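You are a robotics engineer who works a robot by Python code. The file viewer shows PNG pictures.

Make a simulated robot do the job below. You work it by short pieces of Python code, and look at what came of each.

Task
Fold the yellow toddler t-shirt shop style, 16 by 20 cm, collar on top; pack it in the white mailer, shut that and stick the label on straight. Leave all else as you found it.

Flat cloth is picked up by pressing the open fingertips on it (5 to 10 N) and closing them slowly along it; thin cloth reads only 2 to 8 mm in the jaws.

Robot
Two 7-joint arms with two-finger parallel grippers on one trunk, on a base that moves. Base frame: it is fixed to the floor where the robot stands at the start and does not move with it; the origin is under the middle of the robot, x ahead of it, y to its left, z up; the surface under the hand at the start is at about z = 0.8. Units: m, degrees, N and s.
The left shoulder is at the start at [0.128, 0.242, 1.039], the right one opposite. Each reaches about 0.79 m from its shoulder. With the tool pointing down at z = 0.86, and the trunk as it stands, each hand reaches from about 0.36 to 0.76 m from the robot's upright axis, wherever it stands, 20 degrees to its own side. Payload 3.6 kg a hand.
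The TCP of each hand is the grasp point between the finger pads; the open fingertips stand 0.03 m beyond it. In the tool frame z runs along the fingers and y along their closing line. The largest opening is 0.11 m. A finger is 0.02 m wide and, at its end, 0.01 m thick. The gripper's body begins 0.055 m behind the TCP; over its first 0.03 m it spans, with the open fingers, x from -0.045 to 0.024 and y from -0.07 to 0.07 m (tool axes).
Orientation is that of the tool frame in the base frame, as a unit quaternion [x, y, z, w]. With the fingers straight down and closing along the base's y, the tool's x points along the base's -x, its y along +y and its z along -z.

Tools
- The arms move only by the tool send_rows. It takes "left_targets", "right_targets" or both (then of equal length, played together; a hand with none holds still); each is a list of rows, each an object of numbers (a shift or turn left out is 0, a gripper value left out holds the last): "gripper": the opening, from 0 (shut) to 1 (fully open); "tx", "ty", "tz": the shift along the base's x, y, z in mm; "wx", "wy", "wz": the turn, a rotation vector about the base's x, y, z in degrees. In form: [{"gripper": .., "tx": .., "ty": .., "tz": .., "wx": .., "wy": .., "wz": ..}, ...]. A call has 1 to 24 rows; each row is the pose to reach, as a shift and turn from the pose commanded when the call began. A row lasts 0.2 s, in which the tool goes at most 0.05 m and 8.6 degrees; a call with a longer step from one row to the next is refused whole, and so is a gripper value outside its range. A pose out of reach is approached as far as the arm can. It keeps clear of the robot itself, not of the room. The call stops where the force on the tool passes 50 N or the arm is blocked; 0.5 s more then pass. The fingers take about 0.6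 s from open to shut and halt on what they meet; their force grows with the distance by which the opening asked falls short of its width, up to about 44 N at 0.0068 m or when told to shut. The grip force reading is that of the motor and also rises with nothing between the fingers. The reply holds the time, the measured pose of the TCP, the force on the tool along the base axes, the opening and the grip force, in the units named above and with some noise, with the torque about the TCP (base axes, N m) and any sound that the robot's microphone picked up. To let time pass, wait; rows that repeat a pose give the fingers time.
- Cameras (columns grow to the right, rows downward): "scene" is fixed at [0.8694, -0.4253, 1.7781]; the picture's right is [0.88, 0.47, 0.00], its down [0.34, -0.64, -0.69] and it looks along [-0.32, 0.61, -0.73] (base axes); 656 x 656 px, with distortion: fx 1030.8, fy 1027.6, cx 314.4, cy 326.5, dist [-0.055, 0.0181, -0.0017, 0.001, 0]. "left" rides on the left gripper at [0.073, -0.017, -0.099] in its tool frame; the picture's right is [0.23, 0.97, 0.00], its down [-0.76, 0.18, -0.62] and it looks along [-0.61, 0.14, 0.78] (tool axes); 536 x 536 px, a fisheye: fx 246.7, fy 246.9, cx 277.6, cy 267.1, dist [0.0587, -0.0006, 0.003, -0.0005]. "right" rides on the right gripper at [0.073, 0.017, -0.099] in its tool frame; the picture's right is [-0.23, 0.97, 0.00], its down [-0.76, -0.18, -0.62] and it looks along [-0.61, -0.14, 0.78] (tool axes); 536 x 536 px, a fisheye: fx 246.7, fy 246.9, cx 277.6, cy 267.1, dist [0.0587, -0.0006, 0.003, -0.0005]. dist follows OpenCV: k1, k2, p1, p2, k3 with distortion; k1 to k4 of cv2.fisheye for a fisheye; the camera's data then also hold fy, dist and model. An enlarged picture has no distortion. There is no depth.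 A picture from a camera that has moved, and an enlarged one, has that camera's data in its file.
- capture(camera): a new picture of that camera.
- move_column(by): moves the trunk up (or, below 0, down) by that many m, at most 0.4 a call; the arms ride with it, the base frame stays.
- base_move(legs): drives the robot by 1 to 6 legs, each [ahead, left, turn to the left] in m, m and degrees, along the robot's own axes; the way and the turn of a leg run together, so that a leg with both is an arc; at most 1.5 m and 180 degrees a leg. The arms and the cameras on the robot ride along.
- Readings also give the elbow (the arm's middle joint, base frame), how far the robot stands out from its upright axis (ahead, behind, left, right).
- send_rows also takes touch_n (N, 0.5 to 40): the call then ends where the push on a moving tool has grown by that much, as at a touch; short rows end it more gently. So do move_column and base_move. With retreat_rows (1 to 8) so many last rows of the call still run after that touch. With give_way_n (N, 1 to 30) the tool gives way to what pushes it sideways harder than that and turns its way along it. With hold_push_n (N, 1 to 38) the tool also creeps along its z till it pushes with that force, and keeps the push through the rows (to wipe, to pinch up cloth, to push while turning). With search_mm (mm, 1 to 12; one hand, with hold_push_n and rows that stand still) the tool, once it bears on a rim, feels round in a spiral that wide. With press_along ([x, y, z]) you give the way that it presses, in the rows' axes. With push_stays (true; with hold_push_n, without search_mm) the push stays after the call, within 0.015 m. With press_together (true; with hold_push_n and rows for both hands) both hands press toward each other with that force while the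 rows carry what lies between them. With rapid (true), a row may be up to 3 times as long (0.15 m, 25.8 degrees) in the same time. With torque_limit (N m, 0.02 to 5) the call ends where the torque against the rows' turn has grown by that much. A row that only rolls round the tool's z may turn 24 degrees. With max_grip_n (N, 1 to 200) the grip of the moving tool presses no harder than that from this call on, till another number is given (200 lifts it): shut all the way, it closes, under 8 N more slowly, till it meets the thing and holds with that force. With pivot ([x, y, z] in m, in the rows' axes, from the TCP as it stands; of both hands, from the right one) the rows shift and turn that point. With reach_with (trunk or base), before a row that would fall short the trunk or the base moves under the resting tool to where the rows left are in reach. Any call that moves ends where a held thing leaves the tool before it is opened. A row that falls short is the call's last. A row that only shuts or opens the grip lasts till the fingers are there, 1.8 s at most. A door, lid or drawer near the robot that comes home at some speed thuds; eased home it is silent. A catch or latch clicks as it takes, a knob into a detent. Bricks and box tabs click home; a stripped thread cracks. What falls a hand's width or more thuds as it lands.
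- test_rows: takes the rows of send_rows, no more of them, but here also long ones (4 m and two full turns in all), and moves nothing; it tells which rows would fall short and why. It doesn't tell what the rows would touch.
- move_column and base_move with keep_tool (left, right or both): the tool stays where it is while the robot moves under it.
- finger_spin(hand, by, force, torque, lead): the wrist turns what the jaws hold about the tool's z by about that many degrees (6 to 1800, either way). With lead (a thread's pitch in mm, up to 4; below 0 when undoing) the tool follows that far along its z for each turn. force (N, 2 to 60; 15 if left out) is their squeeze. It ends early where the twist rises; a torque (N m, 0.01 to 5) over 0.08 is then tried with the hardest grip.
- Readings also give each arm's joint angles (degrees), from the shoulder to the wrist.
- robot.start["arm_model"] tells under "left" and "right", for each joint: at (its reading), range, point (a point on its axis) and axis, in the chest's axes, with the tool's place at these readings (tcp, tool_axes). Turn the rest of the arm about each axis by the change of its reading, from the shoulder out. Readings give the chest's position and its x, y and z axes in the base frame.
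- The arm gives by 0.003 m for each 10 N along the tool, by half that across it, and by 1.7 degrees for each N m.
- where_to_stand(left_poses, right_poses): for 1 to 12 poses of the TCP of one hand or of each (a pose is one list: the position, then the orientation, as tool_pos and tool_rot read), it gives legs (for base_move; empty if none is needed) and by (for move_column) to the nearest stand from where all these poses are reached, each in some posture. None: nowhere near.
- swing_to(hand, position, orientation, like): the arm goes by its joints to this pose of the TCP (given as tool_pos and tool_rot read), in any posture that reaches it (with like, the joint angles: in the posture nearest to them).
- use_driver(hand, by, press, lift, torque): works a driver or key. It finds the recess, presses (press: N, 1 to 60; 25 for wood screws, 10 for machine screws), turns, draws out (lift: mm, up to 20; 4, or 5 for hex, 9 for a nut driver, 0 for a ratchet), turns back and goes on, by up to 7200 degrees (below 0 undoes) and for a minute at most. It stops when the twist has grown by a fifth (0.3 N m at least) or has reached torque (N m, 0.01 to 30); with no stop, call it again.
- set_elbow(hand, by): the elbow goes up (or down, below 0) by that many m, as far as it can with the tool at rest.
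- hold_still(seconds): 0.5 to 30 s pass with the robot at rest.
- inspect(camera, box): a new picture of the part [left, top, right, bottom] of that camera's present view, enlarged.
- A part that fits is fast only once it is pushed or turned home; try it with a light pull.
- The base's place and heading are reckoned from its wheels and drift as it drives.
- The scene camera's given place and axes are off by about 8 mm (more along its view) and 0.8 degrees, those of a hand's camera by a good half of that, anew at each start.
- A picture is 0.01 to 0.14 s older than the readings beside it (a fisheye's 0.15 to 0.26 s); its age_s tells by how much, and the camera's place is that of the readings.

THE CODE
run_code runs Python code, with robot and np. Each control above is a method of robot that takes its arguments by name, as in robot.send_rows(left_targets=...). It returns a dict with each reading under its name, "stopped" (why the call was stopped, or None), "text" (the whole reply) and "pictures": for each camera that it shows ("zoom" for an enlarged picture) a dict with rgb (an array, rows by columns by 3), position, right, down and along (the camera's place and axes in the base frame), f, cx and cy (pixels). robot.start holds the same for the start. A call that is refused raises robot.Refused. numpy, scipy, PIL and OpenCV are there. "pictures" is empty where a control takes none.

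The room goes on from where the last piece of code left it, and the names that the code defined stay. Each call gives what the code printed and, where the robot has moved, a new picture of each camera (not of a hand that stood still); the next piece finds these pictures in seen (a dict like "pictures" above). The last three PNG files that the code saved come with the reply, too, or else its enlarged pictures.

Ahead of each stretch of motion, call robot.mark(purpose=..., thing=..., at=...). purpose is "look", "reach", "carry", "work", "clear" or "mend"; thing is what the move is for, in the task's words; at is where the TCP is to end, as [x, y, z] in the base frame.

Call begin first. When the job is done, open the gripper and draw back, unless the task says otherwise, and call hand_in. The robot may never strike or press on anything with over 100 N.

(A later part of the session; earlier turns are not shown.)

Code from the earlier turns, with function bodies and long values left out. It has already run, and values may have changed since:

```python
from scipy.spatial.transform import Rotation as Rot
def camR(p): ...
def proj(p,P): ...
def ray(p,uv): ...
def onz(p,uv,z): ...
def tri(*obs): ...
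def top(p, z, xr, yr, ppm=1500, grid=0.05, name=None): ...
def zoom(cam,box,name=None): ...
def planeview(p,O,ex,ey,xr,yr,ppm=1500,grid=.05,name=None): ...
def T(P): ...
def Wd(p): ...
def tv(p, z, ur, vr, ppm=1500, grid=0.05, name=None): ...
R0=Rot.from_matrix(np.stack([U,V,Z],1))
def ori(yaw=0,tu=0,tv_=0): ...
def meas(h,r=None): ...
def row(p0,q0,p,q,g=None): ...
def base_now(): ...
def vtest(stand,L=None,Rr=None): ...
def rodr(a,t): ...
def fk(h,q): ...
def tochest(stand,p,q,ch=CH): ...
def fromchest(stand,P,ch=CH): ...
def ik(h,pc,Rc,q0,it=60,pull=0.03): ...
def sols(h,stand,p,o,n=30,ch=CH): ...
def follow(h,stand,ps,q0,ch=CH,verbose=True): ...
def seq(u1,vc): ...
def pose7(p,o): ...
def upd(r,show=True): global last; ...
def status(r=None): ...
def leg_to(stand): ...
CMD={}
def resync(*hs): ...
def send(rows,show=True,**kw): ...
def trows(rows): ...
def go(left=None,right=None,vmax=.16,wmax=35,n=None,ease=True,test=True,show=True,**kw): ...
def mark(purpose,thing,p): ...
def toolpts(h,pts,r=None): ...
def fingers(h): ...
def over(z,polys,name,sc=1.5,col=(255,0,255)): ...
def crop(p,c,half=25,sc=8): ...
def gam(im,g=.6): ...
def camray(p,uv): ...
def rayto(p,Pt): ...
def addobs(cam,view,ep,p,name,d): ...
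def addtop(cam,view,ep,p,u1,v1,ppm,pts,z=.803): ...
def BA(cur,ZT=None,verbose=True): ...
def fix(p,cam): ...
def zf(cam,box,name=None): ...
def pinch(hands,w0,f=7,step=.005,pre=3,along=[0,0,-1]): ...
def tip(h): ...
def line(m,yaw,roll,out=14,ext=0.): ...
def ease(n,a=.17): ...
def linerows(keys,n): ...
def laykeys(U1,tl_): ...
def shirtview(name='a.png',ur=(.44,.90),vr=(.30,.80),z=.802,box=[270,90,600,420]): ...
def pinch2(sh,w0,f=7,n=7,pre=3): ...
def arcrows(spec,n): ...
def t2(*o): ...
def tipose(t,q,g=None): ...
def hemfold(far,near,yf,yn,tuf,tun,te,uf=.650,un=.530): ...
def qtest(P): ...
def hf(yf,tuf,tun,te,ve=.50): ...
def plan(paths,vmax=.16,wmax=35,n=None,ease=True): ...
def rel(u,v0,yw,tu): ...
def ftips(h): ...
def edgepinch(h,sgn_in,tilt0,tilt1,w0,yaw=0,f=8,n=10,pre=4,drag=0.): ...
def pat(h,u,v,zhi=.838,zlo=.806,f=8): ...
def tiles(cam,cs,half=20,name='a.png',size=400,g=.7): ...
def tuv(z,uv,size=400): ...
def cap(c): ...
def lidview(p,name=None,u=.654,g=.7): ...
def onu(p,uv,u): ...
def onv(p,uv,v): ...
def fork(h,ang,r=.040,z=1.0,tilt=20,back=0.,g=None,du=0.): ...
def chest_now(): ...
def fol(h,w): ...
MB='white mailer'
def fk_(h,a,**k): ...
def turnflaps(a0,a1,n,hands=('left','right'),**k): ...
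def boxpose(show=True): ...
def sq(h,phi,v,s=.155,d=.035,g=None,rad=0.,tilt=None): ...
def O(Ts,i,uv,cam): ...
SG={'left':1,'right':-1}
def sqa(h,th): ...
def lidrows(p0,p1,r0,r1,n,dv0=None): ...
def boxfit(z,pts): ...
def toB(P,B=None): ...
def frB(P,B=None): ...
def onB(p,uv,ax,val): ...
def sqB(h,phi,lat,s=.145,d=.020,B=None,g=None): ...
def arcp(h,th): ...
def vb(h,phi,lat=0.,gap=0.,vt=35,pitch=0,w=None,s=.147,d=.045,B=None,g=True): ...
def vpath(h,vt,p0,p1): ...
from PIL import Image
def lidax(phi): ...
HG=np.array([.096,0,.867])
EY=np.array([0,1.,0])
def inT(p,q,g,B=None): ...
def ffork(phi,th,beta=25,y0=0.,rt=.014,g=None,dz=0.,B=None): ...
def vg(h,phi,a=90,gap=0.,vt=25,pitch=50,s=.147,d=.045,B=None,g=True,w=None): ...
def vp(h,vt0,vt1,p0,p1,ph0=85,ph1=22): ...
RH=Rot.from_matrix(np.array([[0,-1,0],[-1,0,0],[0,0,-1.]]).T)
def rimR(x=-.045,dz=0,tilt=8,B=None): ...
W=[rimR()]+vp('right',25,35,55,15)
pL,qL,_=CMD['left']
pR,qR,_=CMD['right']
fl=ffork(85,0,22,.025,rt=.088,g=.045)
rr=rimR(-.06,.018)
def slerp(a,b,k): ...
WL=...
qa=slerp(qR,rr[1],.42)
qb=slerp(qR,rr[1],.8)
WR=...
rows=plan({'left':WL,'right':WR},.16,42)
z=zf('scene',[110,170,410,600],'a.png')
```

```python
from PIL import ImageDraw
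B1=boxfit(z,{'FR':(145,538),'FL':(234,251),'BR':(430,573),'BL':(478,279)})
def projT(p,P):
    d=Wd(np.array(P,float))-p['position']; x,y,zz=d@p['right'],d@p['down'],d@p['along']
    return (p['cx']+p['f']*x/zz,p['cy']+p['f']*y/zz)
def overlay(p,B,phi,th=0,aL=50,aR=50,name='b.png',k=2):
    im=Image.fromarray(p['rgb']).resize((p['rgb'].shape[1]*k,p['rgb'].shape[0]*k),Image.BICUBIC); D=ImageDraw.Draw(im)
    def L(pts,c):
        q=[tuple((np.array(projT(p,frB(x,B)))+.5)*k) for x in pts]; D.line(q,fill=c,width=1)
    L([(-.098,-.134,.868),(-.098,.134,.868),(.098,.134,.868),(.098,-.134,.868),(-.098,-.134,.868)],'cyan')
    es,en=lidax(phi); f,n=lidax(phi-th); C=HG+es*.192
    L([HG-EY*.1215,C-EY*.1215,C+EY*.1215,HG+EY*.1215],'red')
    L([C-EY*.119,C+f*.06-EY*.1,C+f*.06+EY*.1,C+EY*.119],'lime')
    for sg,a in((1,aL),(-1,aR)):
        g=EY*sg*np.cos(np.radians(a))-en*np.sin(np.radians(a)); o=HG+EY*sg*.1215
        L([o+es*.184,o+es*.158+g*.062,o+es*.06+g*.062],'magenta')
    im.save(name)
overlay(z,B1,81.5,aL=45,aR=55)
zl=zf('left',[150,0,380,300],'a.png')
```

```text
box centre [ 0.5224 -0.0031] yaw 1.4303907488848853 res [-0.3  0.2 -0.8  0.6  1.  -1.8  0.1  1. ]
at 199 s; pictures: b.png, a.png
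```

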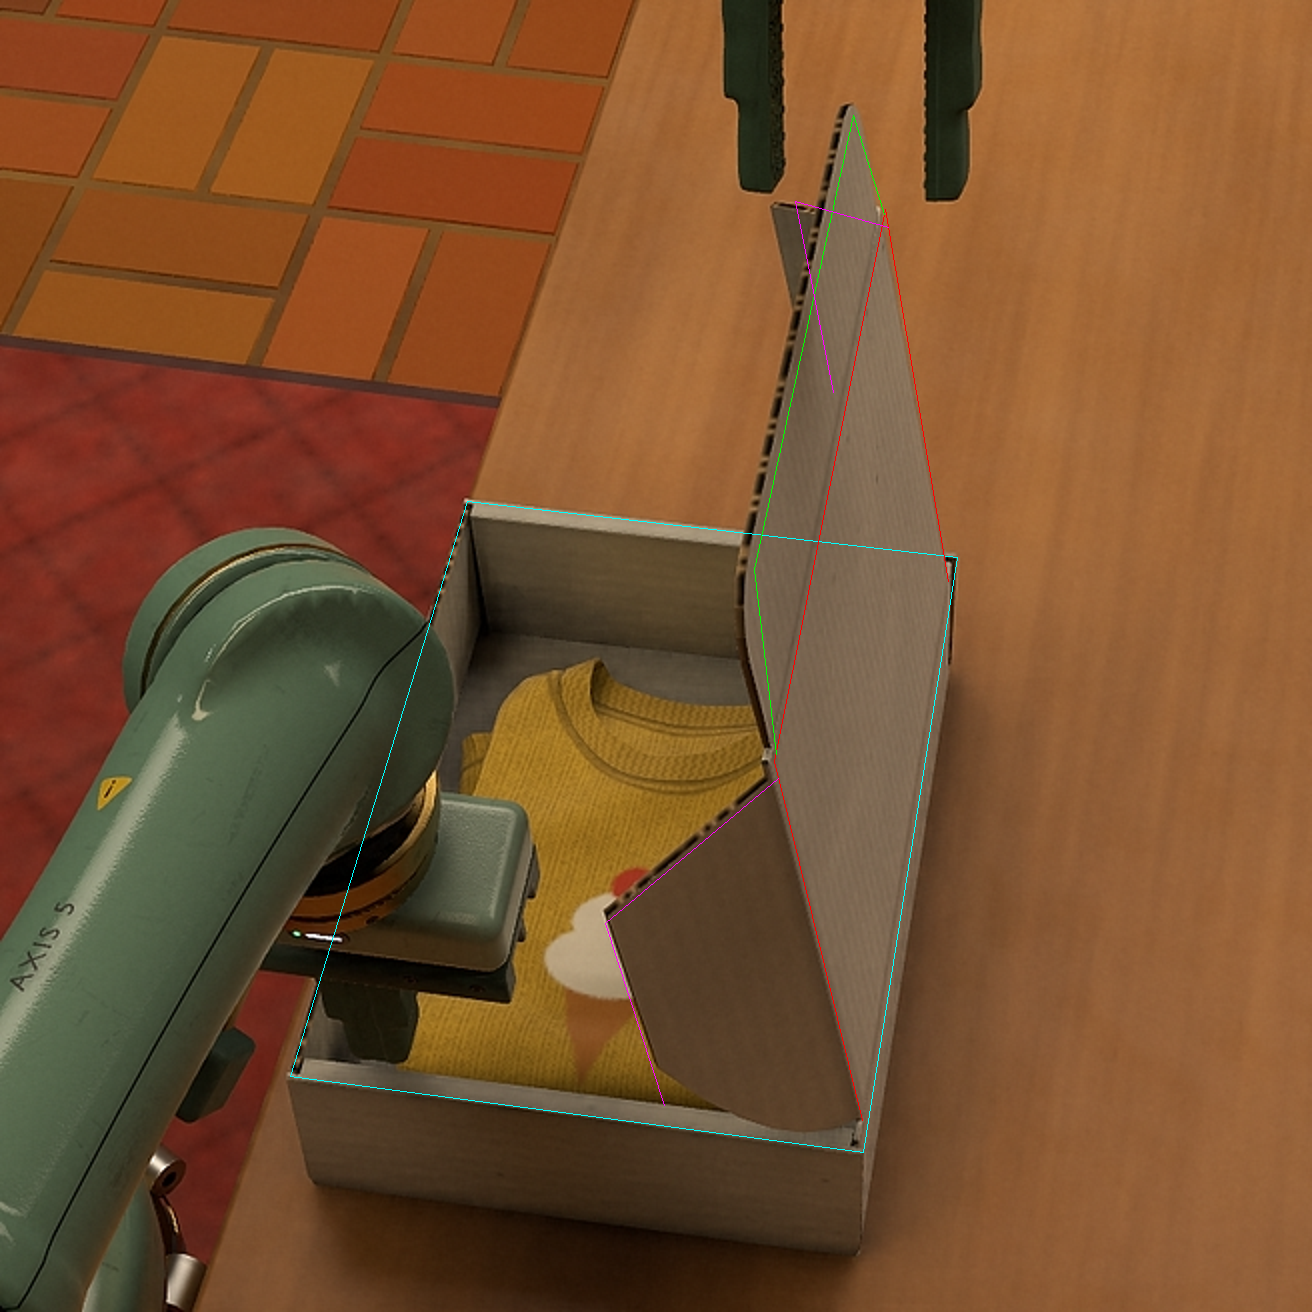

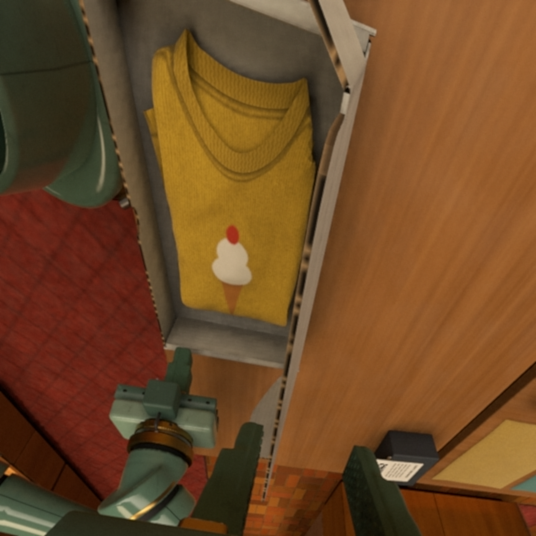

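```python
BX=B1.copy()
mark('reach',MB,ffork(81,0,22,.025,.015)[0])
r=go(left=[ffork(81.3,0,22,.025,.068,g=.04),ffork(81,0,22,.025,.035,g=.02),ffork(81,0,22,.025,.015,g=.006)],right=[rimR(-.06,.004),rimR(-.06,.002),rimR(-.06,.001)],vmax=.09)
mark('work',MB,rimR(-.06,0)[0])
r=send({'right':[tuple(CMD['right'])]*4},hold_push_n=17,push_stays=True)
print(r['text'][:600])
z=zf('scene',[110,130,440,600],'a.png')
```

```text
t=200.9 stop=None
  L p=[0.5809 0.0341 1.0989] z=[ 0.15 -0.37 -0.92] y=[0.99 0.02 0.15] F=[ 0.2 -0.3  0.2] w=0.0060 gf=0.2
  R p=[ 0.4665 -0.1386  0.8997] z=[-0.01  0.13 -0.99] y=[-1.   -0.02  0.01] F=[0.4 0.2 1.1] w=0.0000 gf=33.9
  | left joints allow a turn about the tool's z of: [220.0, -190.0]
  | right joints allow a turn about the tool's z of: [40.0, -310.0]
t=201.9 stop=None
  L p=[0.58   0.0343 1.0995] z=[ 0.15 -0.37 -0.92] y=[0.99 0.02 0.16] F=[ 0.2 -0.5  0.3] w=0.0060 gf=0.1
  R p=[ 0.4661 -0.1379  0.8989] z=[-0.    0.13 -0.99] y=[-1.   -0.02 -0.  ] F=[ 0.6 -1.2 17.9] w=0.0000 gf=34.4
  | right joints allow a turn about the tool's z of: [40.0, -310.0]
t: 201.9
left_tool_pos: [0.5429, 0.2071, 1.0995]
left_tool_rot: [0.581, 0.788, -0.048, 0.199]
left_ft_force: [0.3, -0.4, 0.3]
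left_mean force: [0.33, -0.34, 0.23]
left_wrist_torque: [0.06, 0.06, 0.01]
left_width: 0.006
left_gripper_force: 0.1
left_joint angles: [124.3, 21.3, -71.0, 79.7, 141.5, -114.1, 11.7]
left_elbow: [0.2981, 0.43, 1.1331]
right_tool_pos: [0.486, 0.0086, 0.8989]
right_tool_rot: [0.811, -0.581, -0.054, -0.039]
right_ft_force: [0.9, -1.0, 17.9]
right_mean force: [1.21, -1.12, 12.96]
right_still pressing with: 17
right_wrist_torque: [0.01, 0.03, 0.0]
right_width: 0.0
right_gri
at 202 s; pictures: scene, right, left, a.png
```

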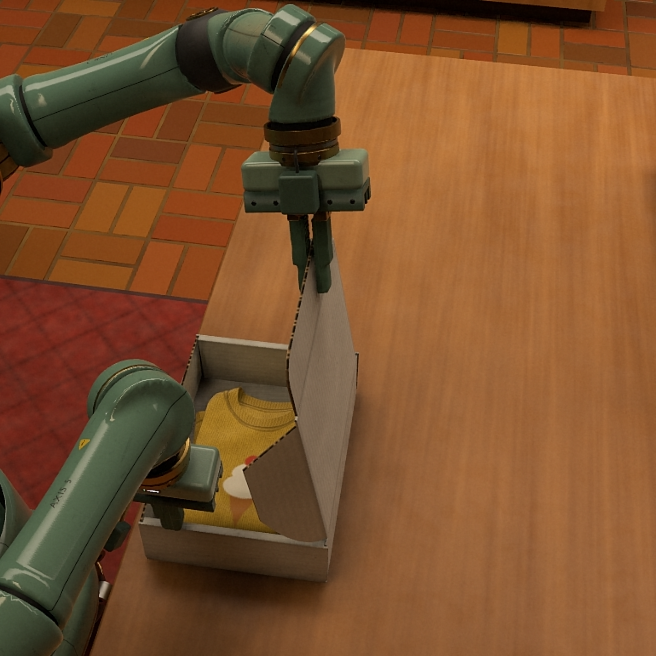

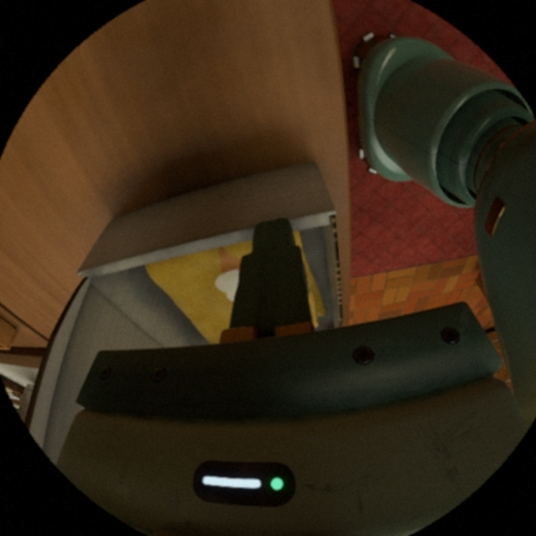

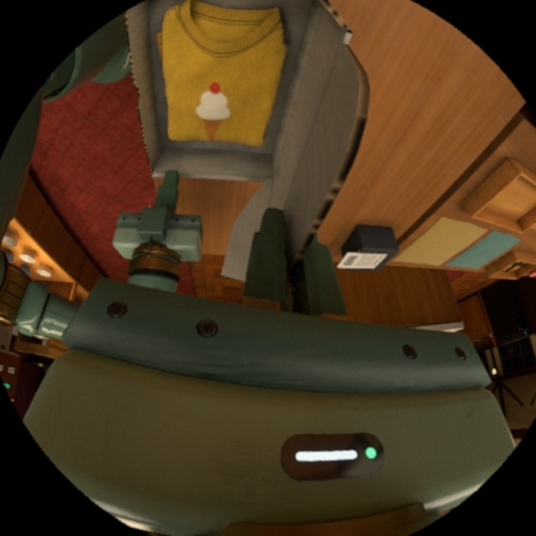

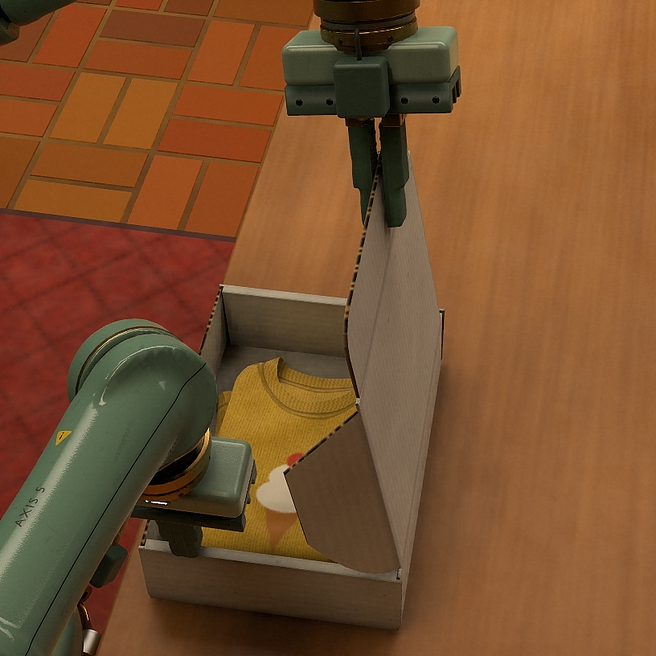

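```python
W=[ffork(81+7*min(1,t/70),t,22,.025,.015,g=.006,dz=-.001*np.sin(np.radians(t))) for t in np.arange(8,113,8)]
mark('work',MB,W[-1][0])
r=go(left=W,wmax=35)
print('torque',T(np.array(r['left_wrist_torque'])) if False else R0.inv().apply(r['left_wrist_torque']))
z=zf('scene',[110,170,440,600],'a.png')
overlay(z,BX,88,107,55,55)
```

```text
t=206.2 stop=None
  L p=[0.569  0.0335 1.0412] z=[ 0.86 -0.36  0.37] y=[-0.4  -0.01  0.92] F=[-1.1 -2.2  0.5] w=0.0070 gf=4.8
  R p=[ 0.4661 -0.138   0.899 ] z=[-0.    0.13 -0.99] y=[-1.   -0.02 -0.  ] F=[ 0.9 -1.4 16.8] w=0.0000 gf=33.8
  | left joints allow a turn about the tool's z of: [260.0, -270.0]
torque [ 0.0651  0.2731 -0.01  ]
at 206 s; pictures: scene, left, a.png, b.png
```

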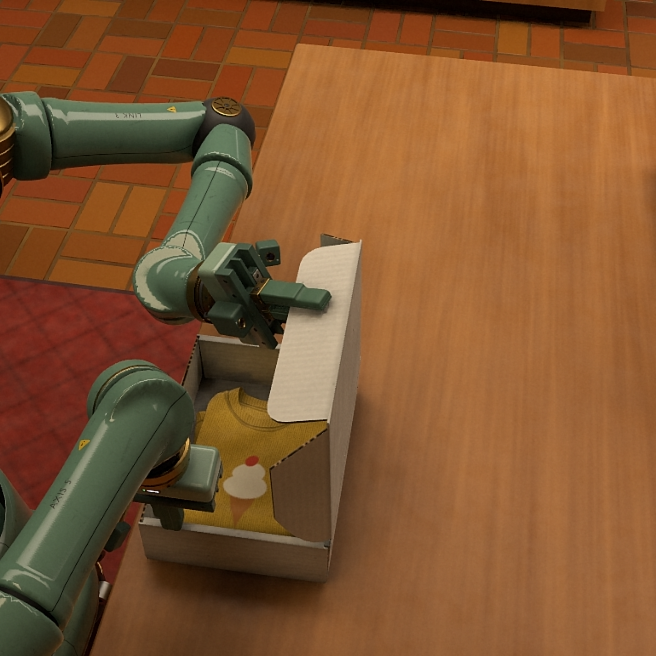

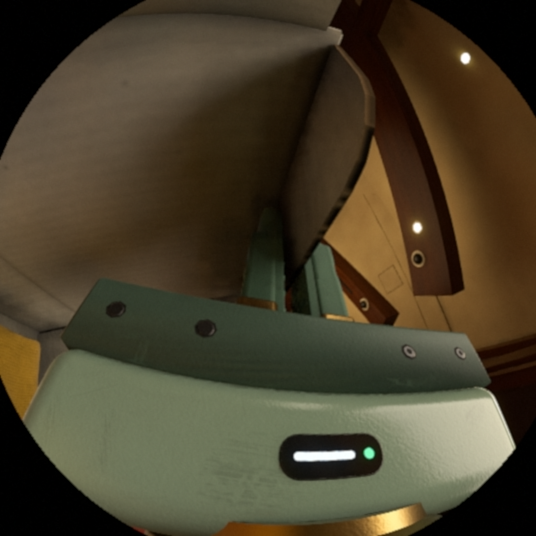

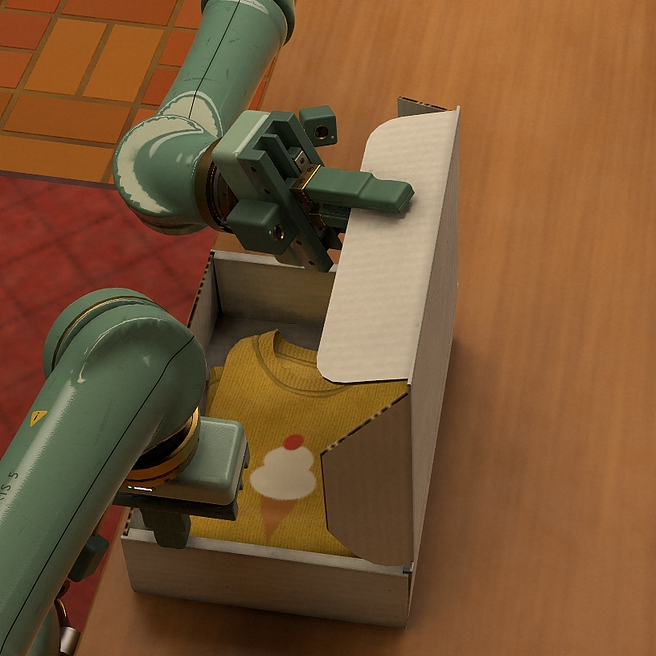

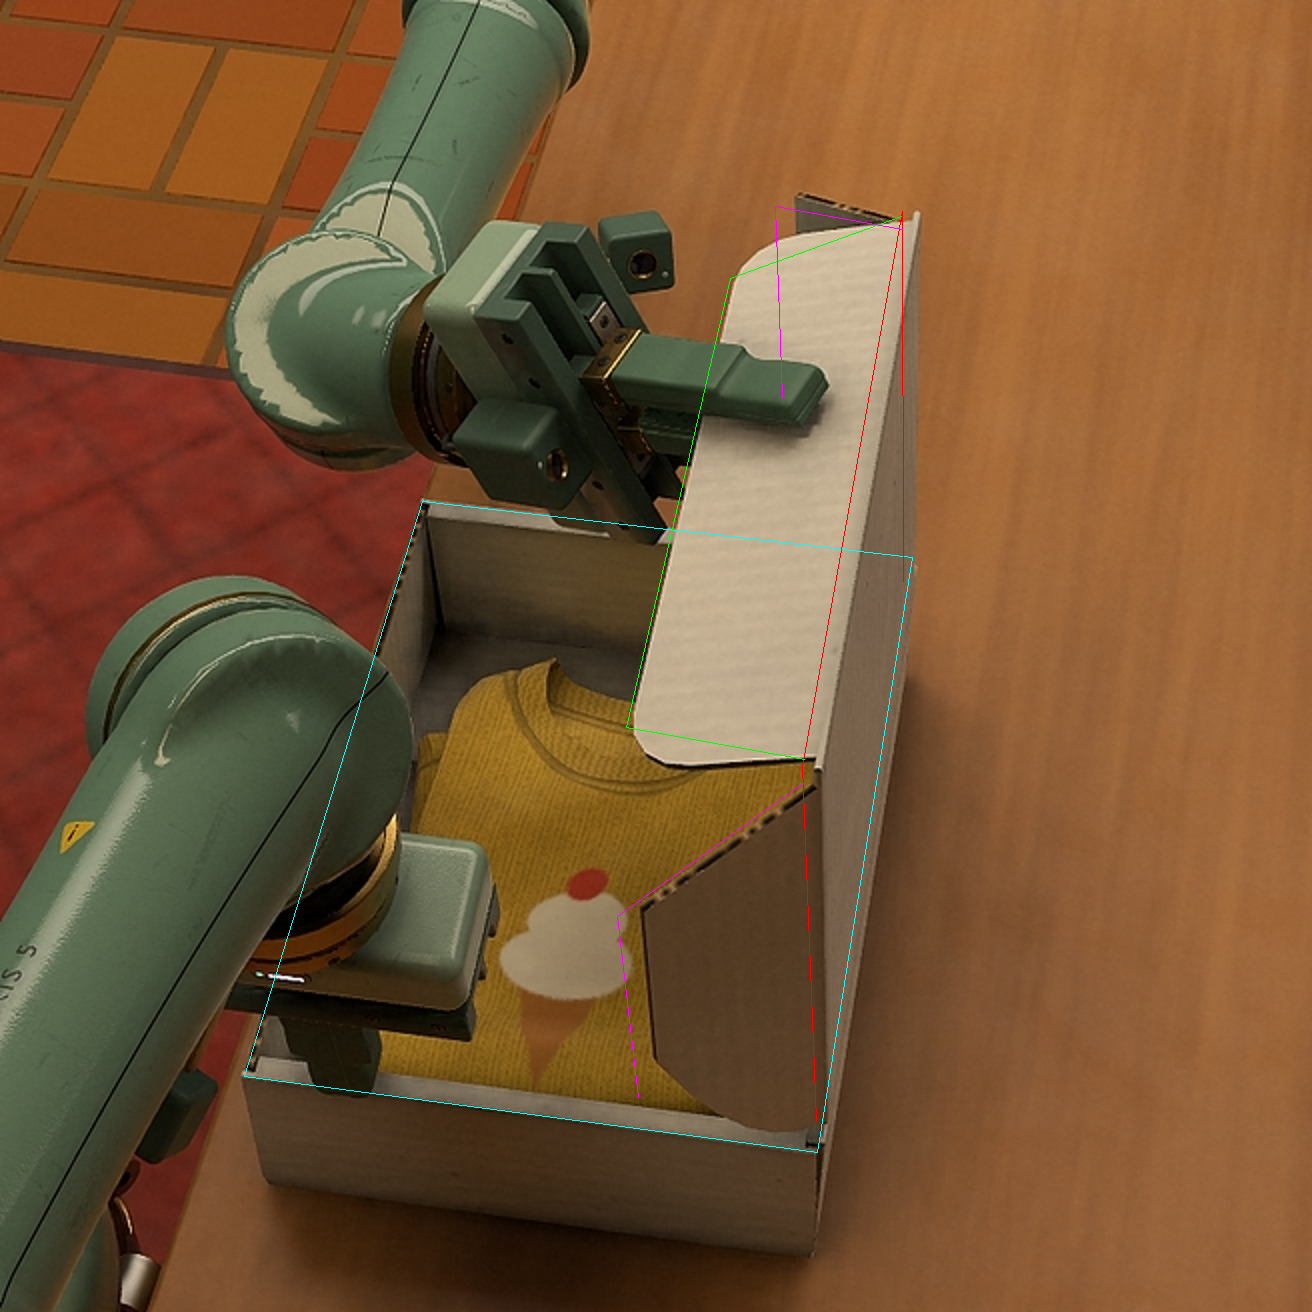

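```python
WV=.056
def preV(h,phi,out=.02,a=55):
    p,q,w=vg(h,phi,a,0,20,55,.152,.048,w=WV)
    return (p+Rot.from_euler('z',BX[2],degrees=True).apply(EY*SG[h]*out),q,w)
PL,PR=preV('left',83),preV('right',83)
def tips(x): return [x[0]+x[1].apply([0,s*((x[2] or 0)/2+.005),.03]) for s in(-1,1)]
o1=ffork(84,66,22,.06,.078,g=.036)
WL=[ffork(87,100,22,.025,.016,g=.008),ffork(85,84,22,.025,.022,g=.018),ffork(84,72,22,.035,.042,g=.034),o1,
    tipose((.535,.15,1.095),slerp(o1[1],PL[1],.35),.045),tipose((.57,.185,1.06),slerp(o1[1],PL[1],.72),WV),PL]
c=tuple(CMD['right']); qR=c[1]
WR=[c,c,(c[0]+[0,0,.002],qR,0.),(c[0]+[0,-.012,.03],qR,0.),tipose((.50,-.195,.955),slerp(qR,PR[1],.4),.03),tipose((.565,-.2,1.0),slerp(qR,PR[1],.8),WV),PR]
rows=plan({'left':WL,'right':WR},.16,40)
print(len(rows['left']),trows(rows))
for a,b in zip(rows['left'],rows['right']):
    print(*[np.round(toB(t),3) for t in tips(a)],'|',*[np.round(toB(t),3) for t in tips(b)])
```

```text
19 every row is in reach
[0.078 0.025 1.045] [0.072 0.025 1.06 ] | [-0.055 -0.129  0.869] [-0.065 -0.129  0.869]
[0.077 0.025 1.045] [0.071 0.025 1.061] | [-0.055 -0.129  0.869] [-0.065 -0.129  0.869]
[0.073 0.025 1.046] [0.069 0.025 1.064] | [-0.055 -0.129  0.869] [-0.065 -0.129  0.869]
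[0.066 0.025 1.045] [0.064 0.025 1.068] | [-0.055 -0.129  0.869] [-0.065 -0.129  0.869]
[0.056 0.025 1.045] [0.057 0.025 1.073] | [-0.055 -0.129  0.869] [-0.065 -0.129  0.869]
[0.039 0.031 1.044] [0.045 0.031 1.083] | [-0.055 -0.129  0.87 ] [-0.065 -0.129  0.87 ]
[0.014 0.043 1.051] [0.025 0.043 1.095] | [-0.055 -0.132  0.879] [-0.065 -0.132  0.879]
[-0.006  0.062  1.061] [0.009 0.062 1.105] | [-0.054 -0.143  0.901] [-0.065 -0.143  0.901]
[-0.006  0.09   1.067] [0.014 0.09  1.111] | [-0.045 -0.158  0.919] [-0.065 -0.159  0.919]
[-0.005  0.123  1.072] [0.023 0.121 1.116] | [-0.029 -0.176  0.936] [-0.058 -0.178  0.935]
[-0.002  0.151  1.074] [0.032 0.146 1.116] | [-0.012 -0.187  0.952] [-0.049 -0.192  0.951]
[0.002 0.167 1.072] [0.043 0.16  1.111] | [ 0.007 -0.19   0.967] [-0.038 -0.198  0.965]
[0.01  0.181 1.064] [0.057 0.172 1.1  ] | [ 0.031 -0.191  0.982] [-0.021 -0.202  0.98 ]
[0.018 0.191 1.054] [0.072 0.179 1.085] | [ 0.054 -0.19   0.996] [-0.004 -0.206  0.992]
[0.025 0.194 1.044] [0.084 0.179 1.069] | [ 0.073 -0.188  1.004] [ 0.01  -0.207  0.999]
[0.031 0.192 1.031] [0.091 0.173 1.049] | [ 0.085 -0.179  1.011] [ 0.023 -0.199  1.004]
[0.035 0.186 1.019] [0.096 0.165 1.031] | [ 0.094 -0.167  1.014] [ 0.032 -0.189  1.007]
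[0.037 0.181 1.011] [0.099 0.159 1.019] | [ 0.098 -0.159  1.015] [ 0.036 -0.181  1.008]
[0.038 0.179 1.008] [0.099 0.156 1.015] | [ 0.099 -0.156  1.015] [ 0.038 -0.179  1.008]
at 206 s; pictures: scene
```

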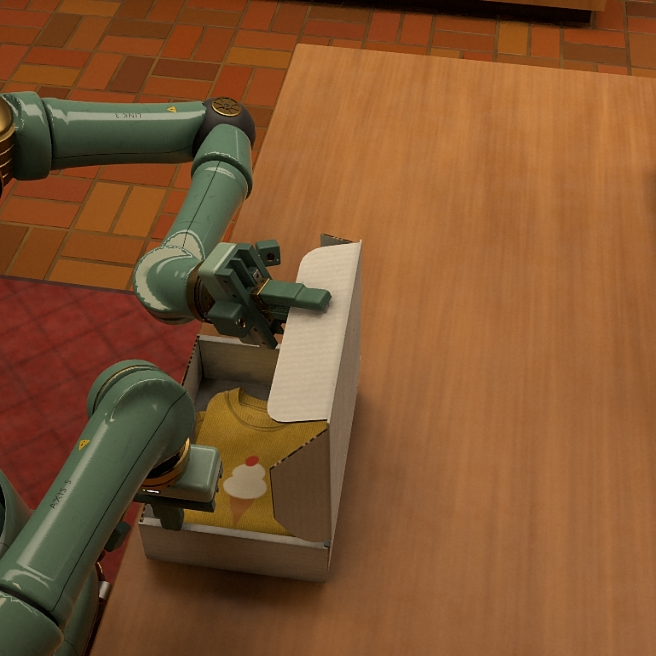

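```python
mark('reach',MB,PL[0])
r=send({'left':rows['left'][:5]},show=False) if False else None
r=send(rows)
z=zf('scene',[110,150,440,600],'a.png')
overlay(z,BX,83,65,55,55)
```

```text
t=210.4 stop=None
  L p=[0.5891 0.1822 1.037 ] z=[-0.08 -0.54 -0.84] y=[ 0.94 -0.32  0.11] F=[ 0.3 -0.8  0. ] w=0.0564 gf=0.2
  R p=[ 0.5983 -0.1853  1.0301] z=[-0.11  0.53 -0.84] y=[-0.92 -0.37 -0.11] F=[-0.1 -1.2  1.6] w=0.0556 gf=0.0
  | left joints allow a turn about the tool's z of: [180.0, -210.0]
  | right joints allow a turn about the tool's z of: [100.0, -240.0]
at 210 s; pictures: scene, right, left, a.png, b.png
```

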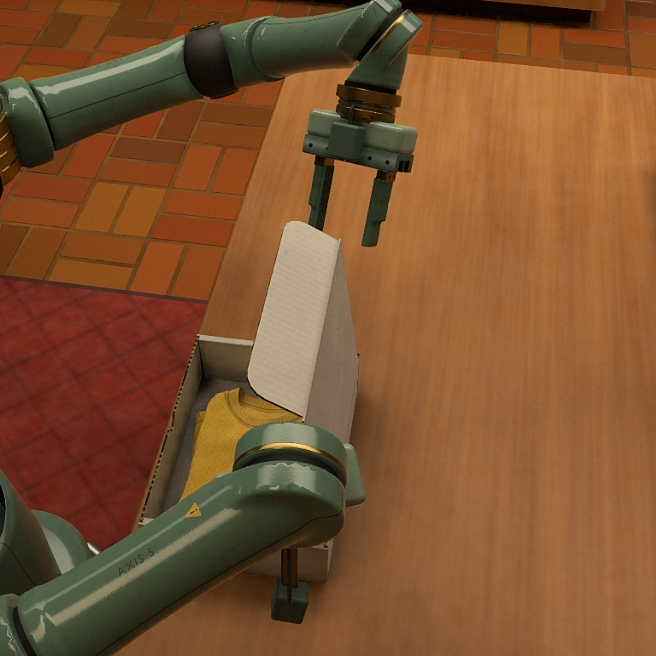

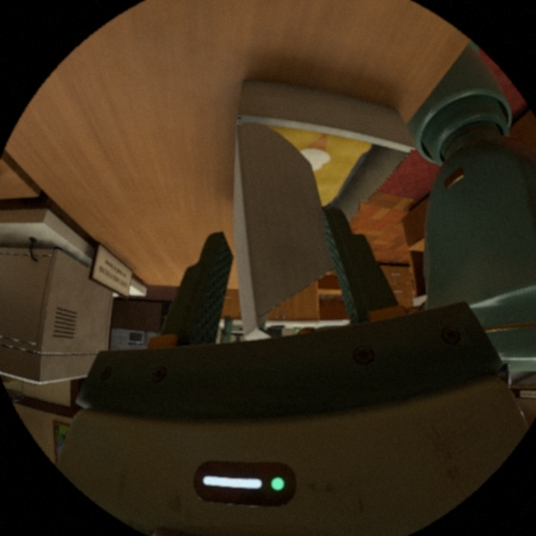

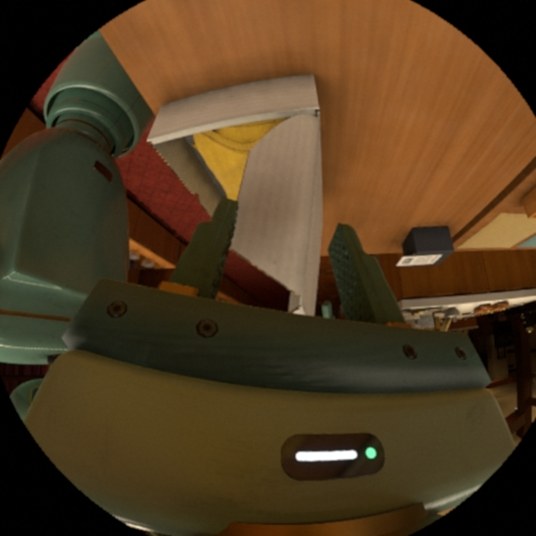

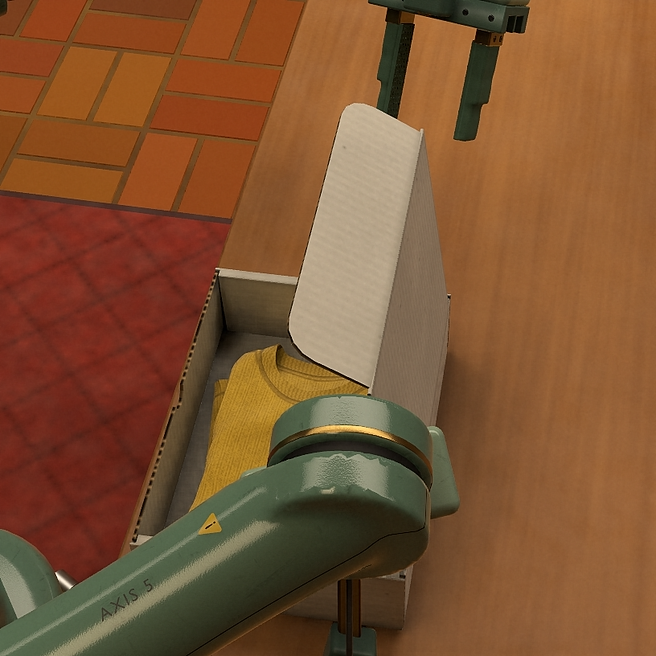

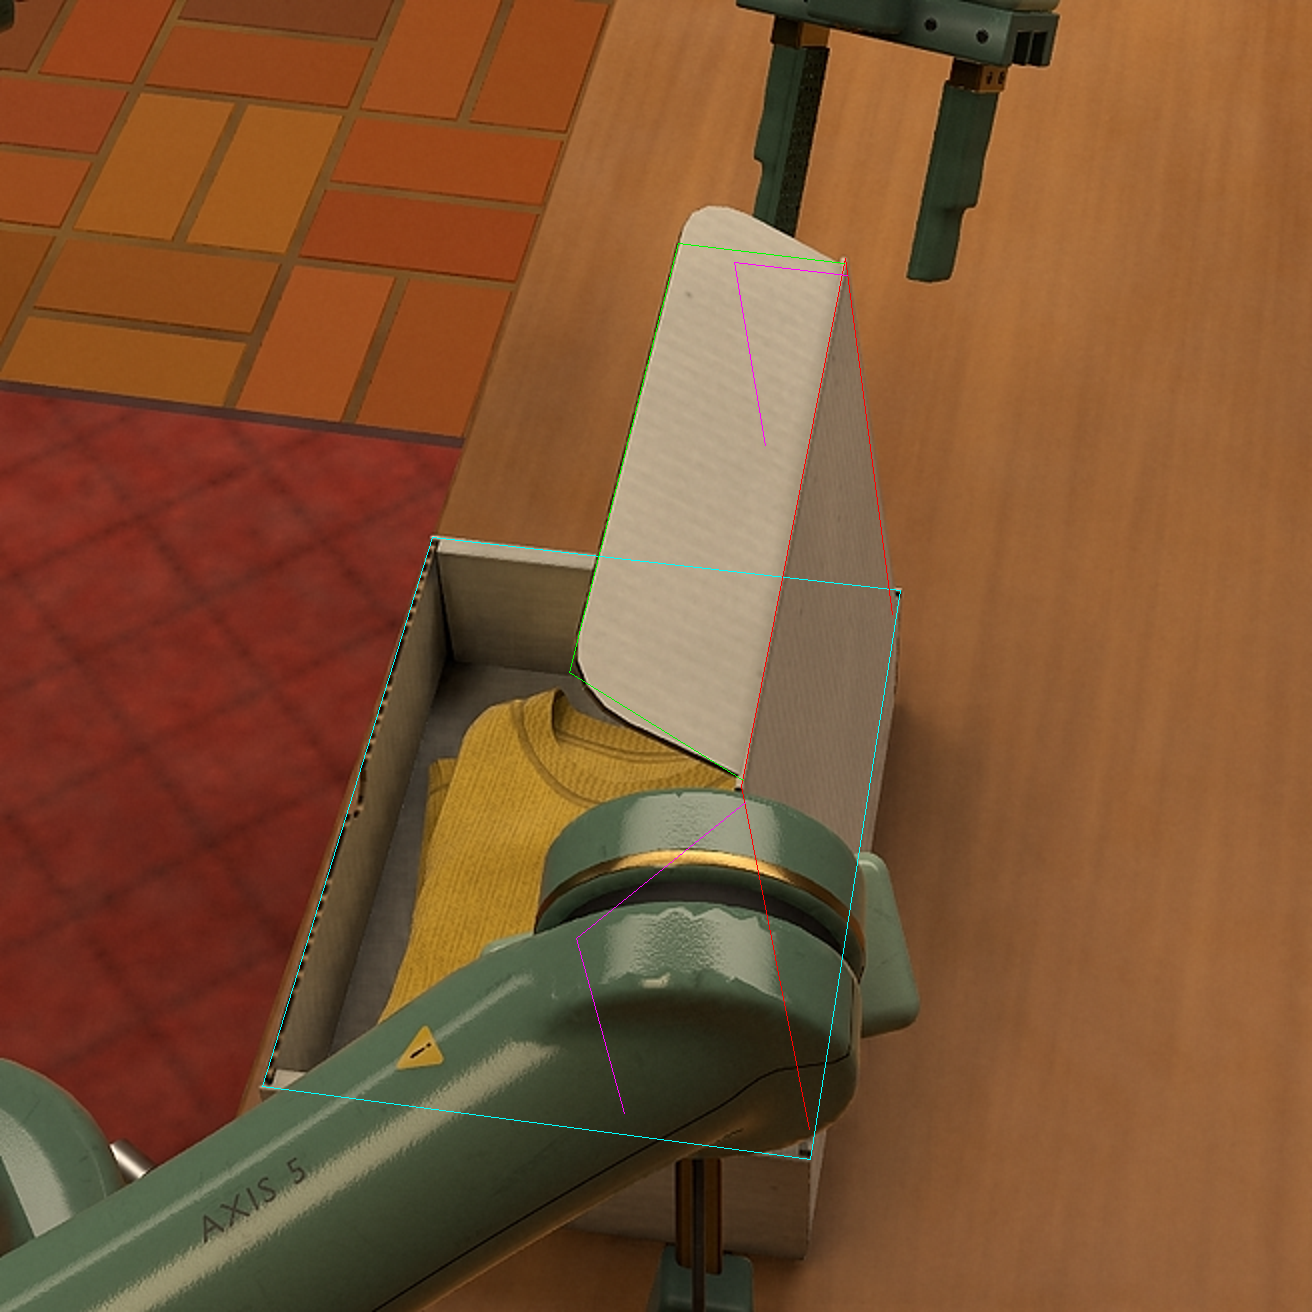

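```python
zl=zf('left',[120,50,420,350]); zr=zf('right',[160,50,460,350])
overlay(zl,BX,82.7,65,55,55,'a.png'); overlay(zr,BX,82.7,65,55,55,'b.png')
```

```text
at 210 s; pictures: a.png, b.png
```

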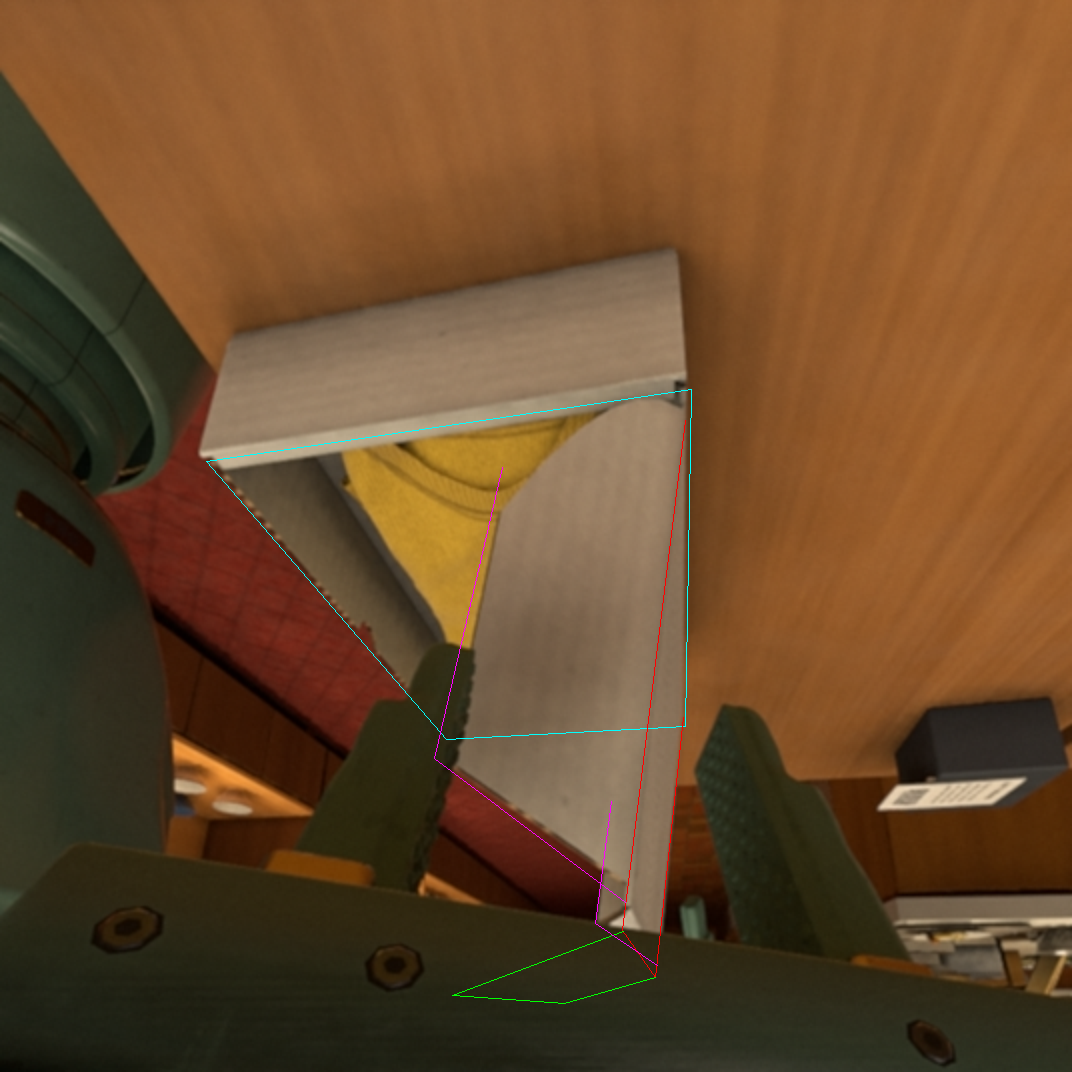

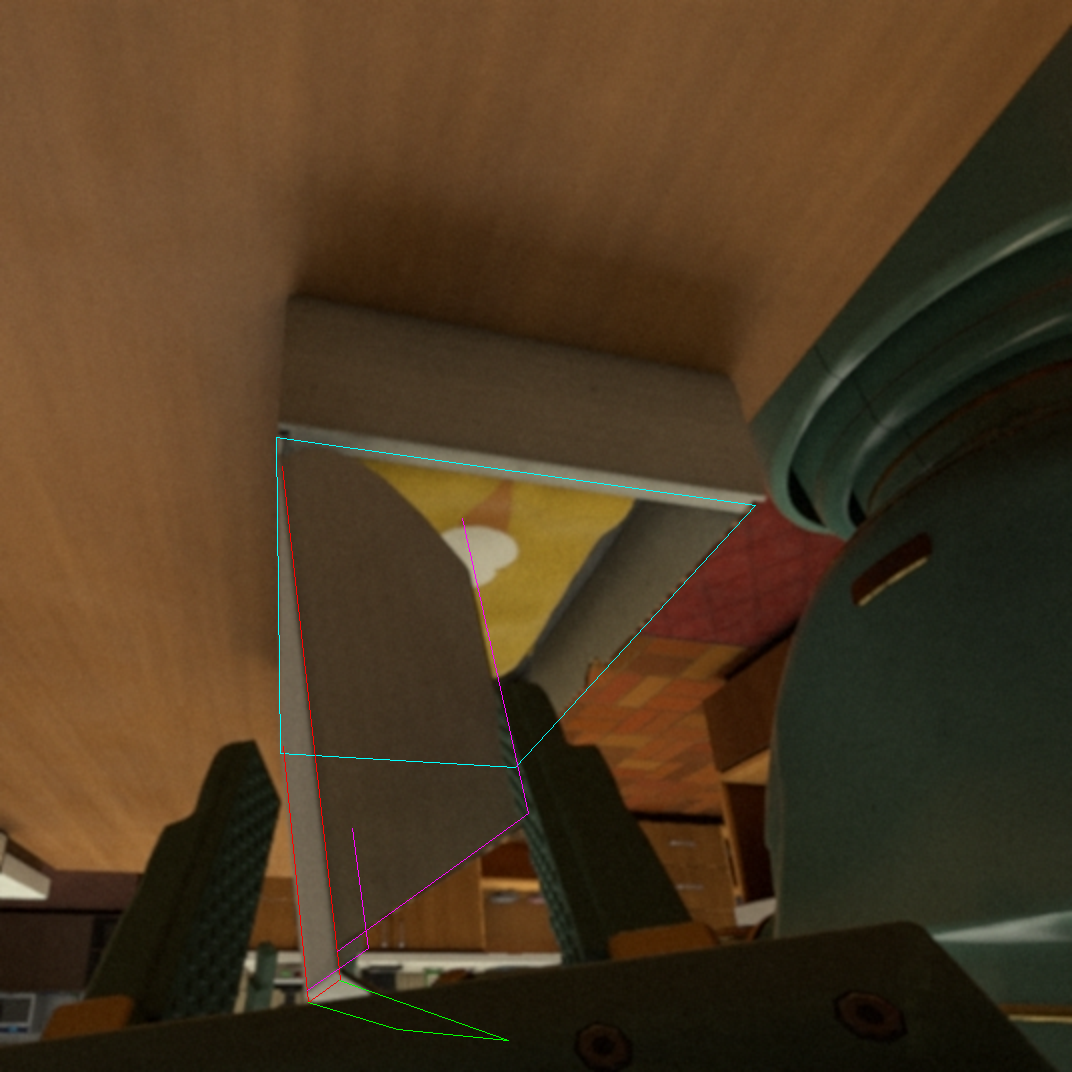

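```python
def arc(h): return [vg(h,83,a,0,20,55,.152,.046,w=w) for a,w in((50,.056),(60,.056),(70,.056),(80,.056),(90,.055),(98,.052))]
mark('work',MB,arc('left')[-1][0])
r=go(left=arc('left'),right=arc('right'),vmax=.05)
zl=zf('left',[120,50,420,350]); zr=zf('right',[160,50,460,350])
overlay(zl,BX,83,65,98,98,'a.png'); overlay(zr,BX,83,65,98,98,'b.png')
```

```text
t=212.4 stop=None
  L p=[0.582  0.1337 1.0361] z=[-0.08 -0.53 -0.85] y=[ 0.94 -0.33  0.11] F=[-0.1 14.7  1.5] w=0.0514 gf=2.6
  R p=[ 0.5888 -0.1365  1.0288] z=[-0.12  0.53 -0.84] y=[-0.92 -0.38 -0.11] F=[  0.7 -17.1   0.7] w=0.0524 gf=3.0
  | left joints allow a turn about the tool's z of: [190.0, -210.0]
  | right joints allow a turn about the tool's z of: [90.0, -250.0]
at 212 s; pictures: scene, right, left, a.png, b.png
```

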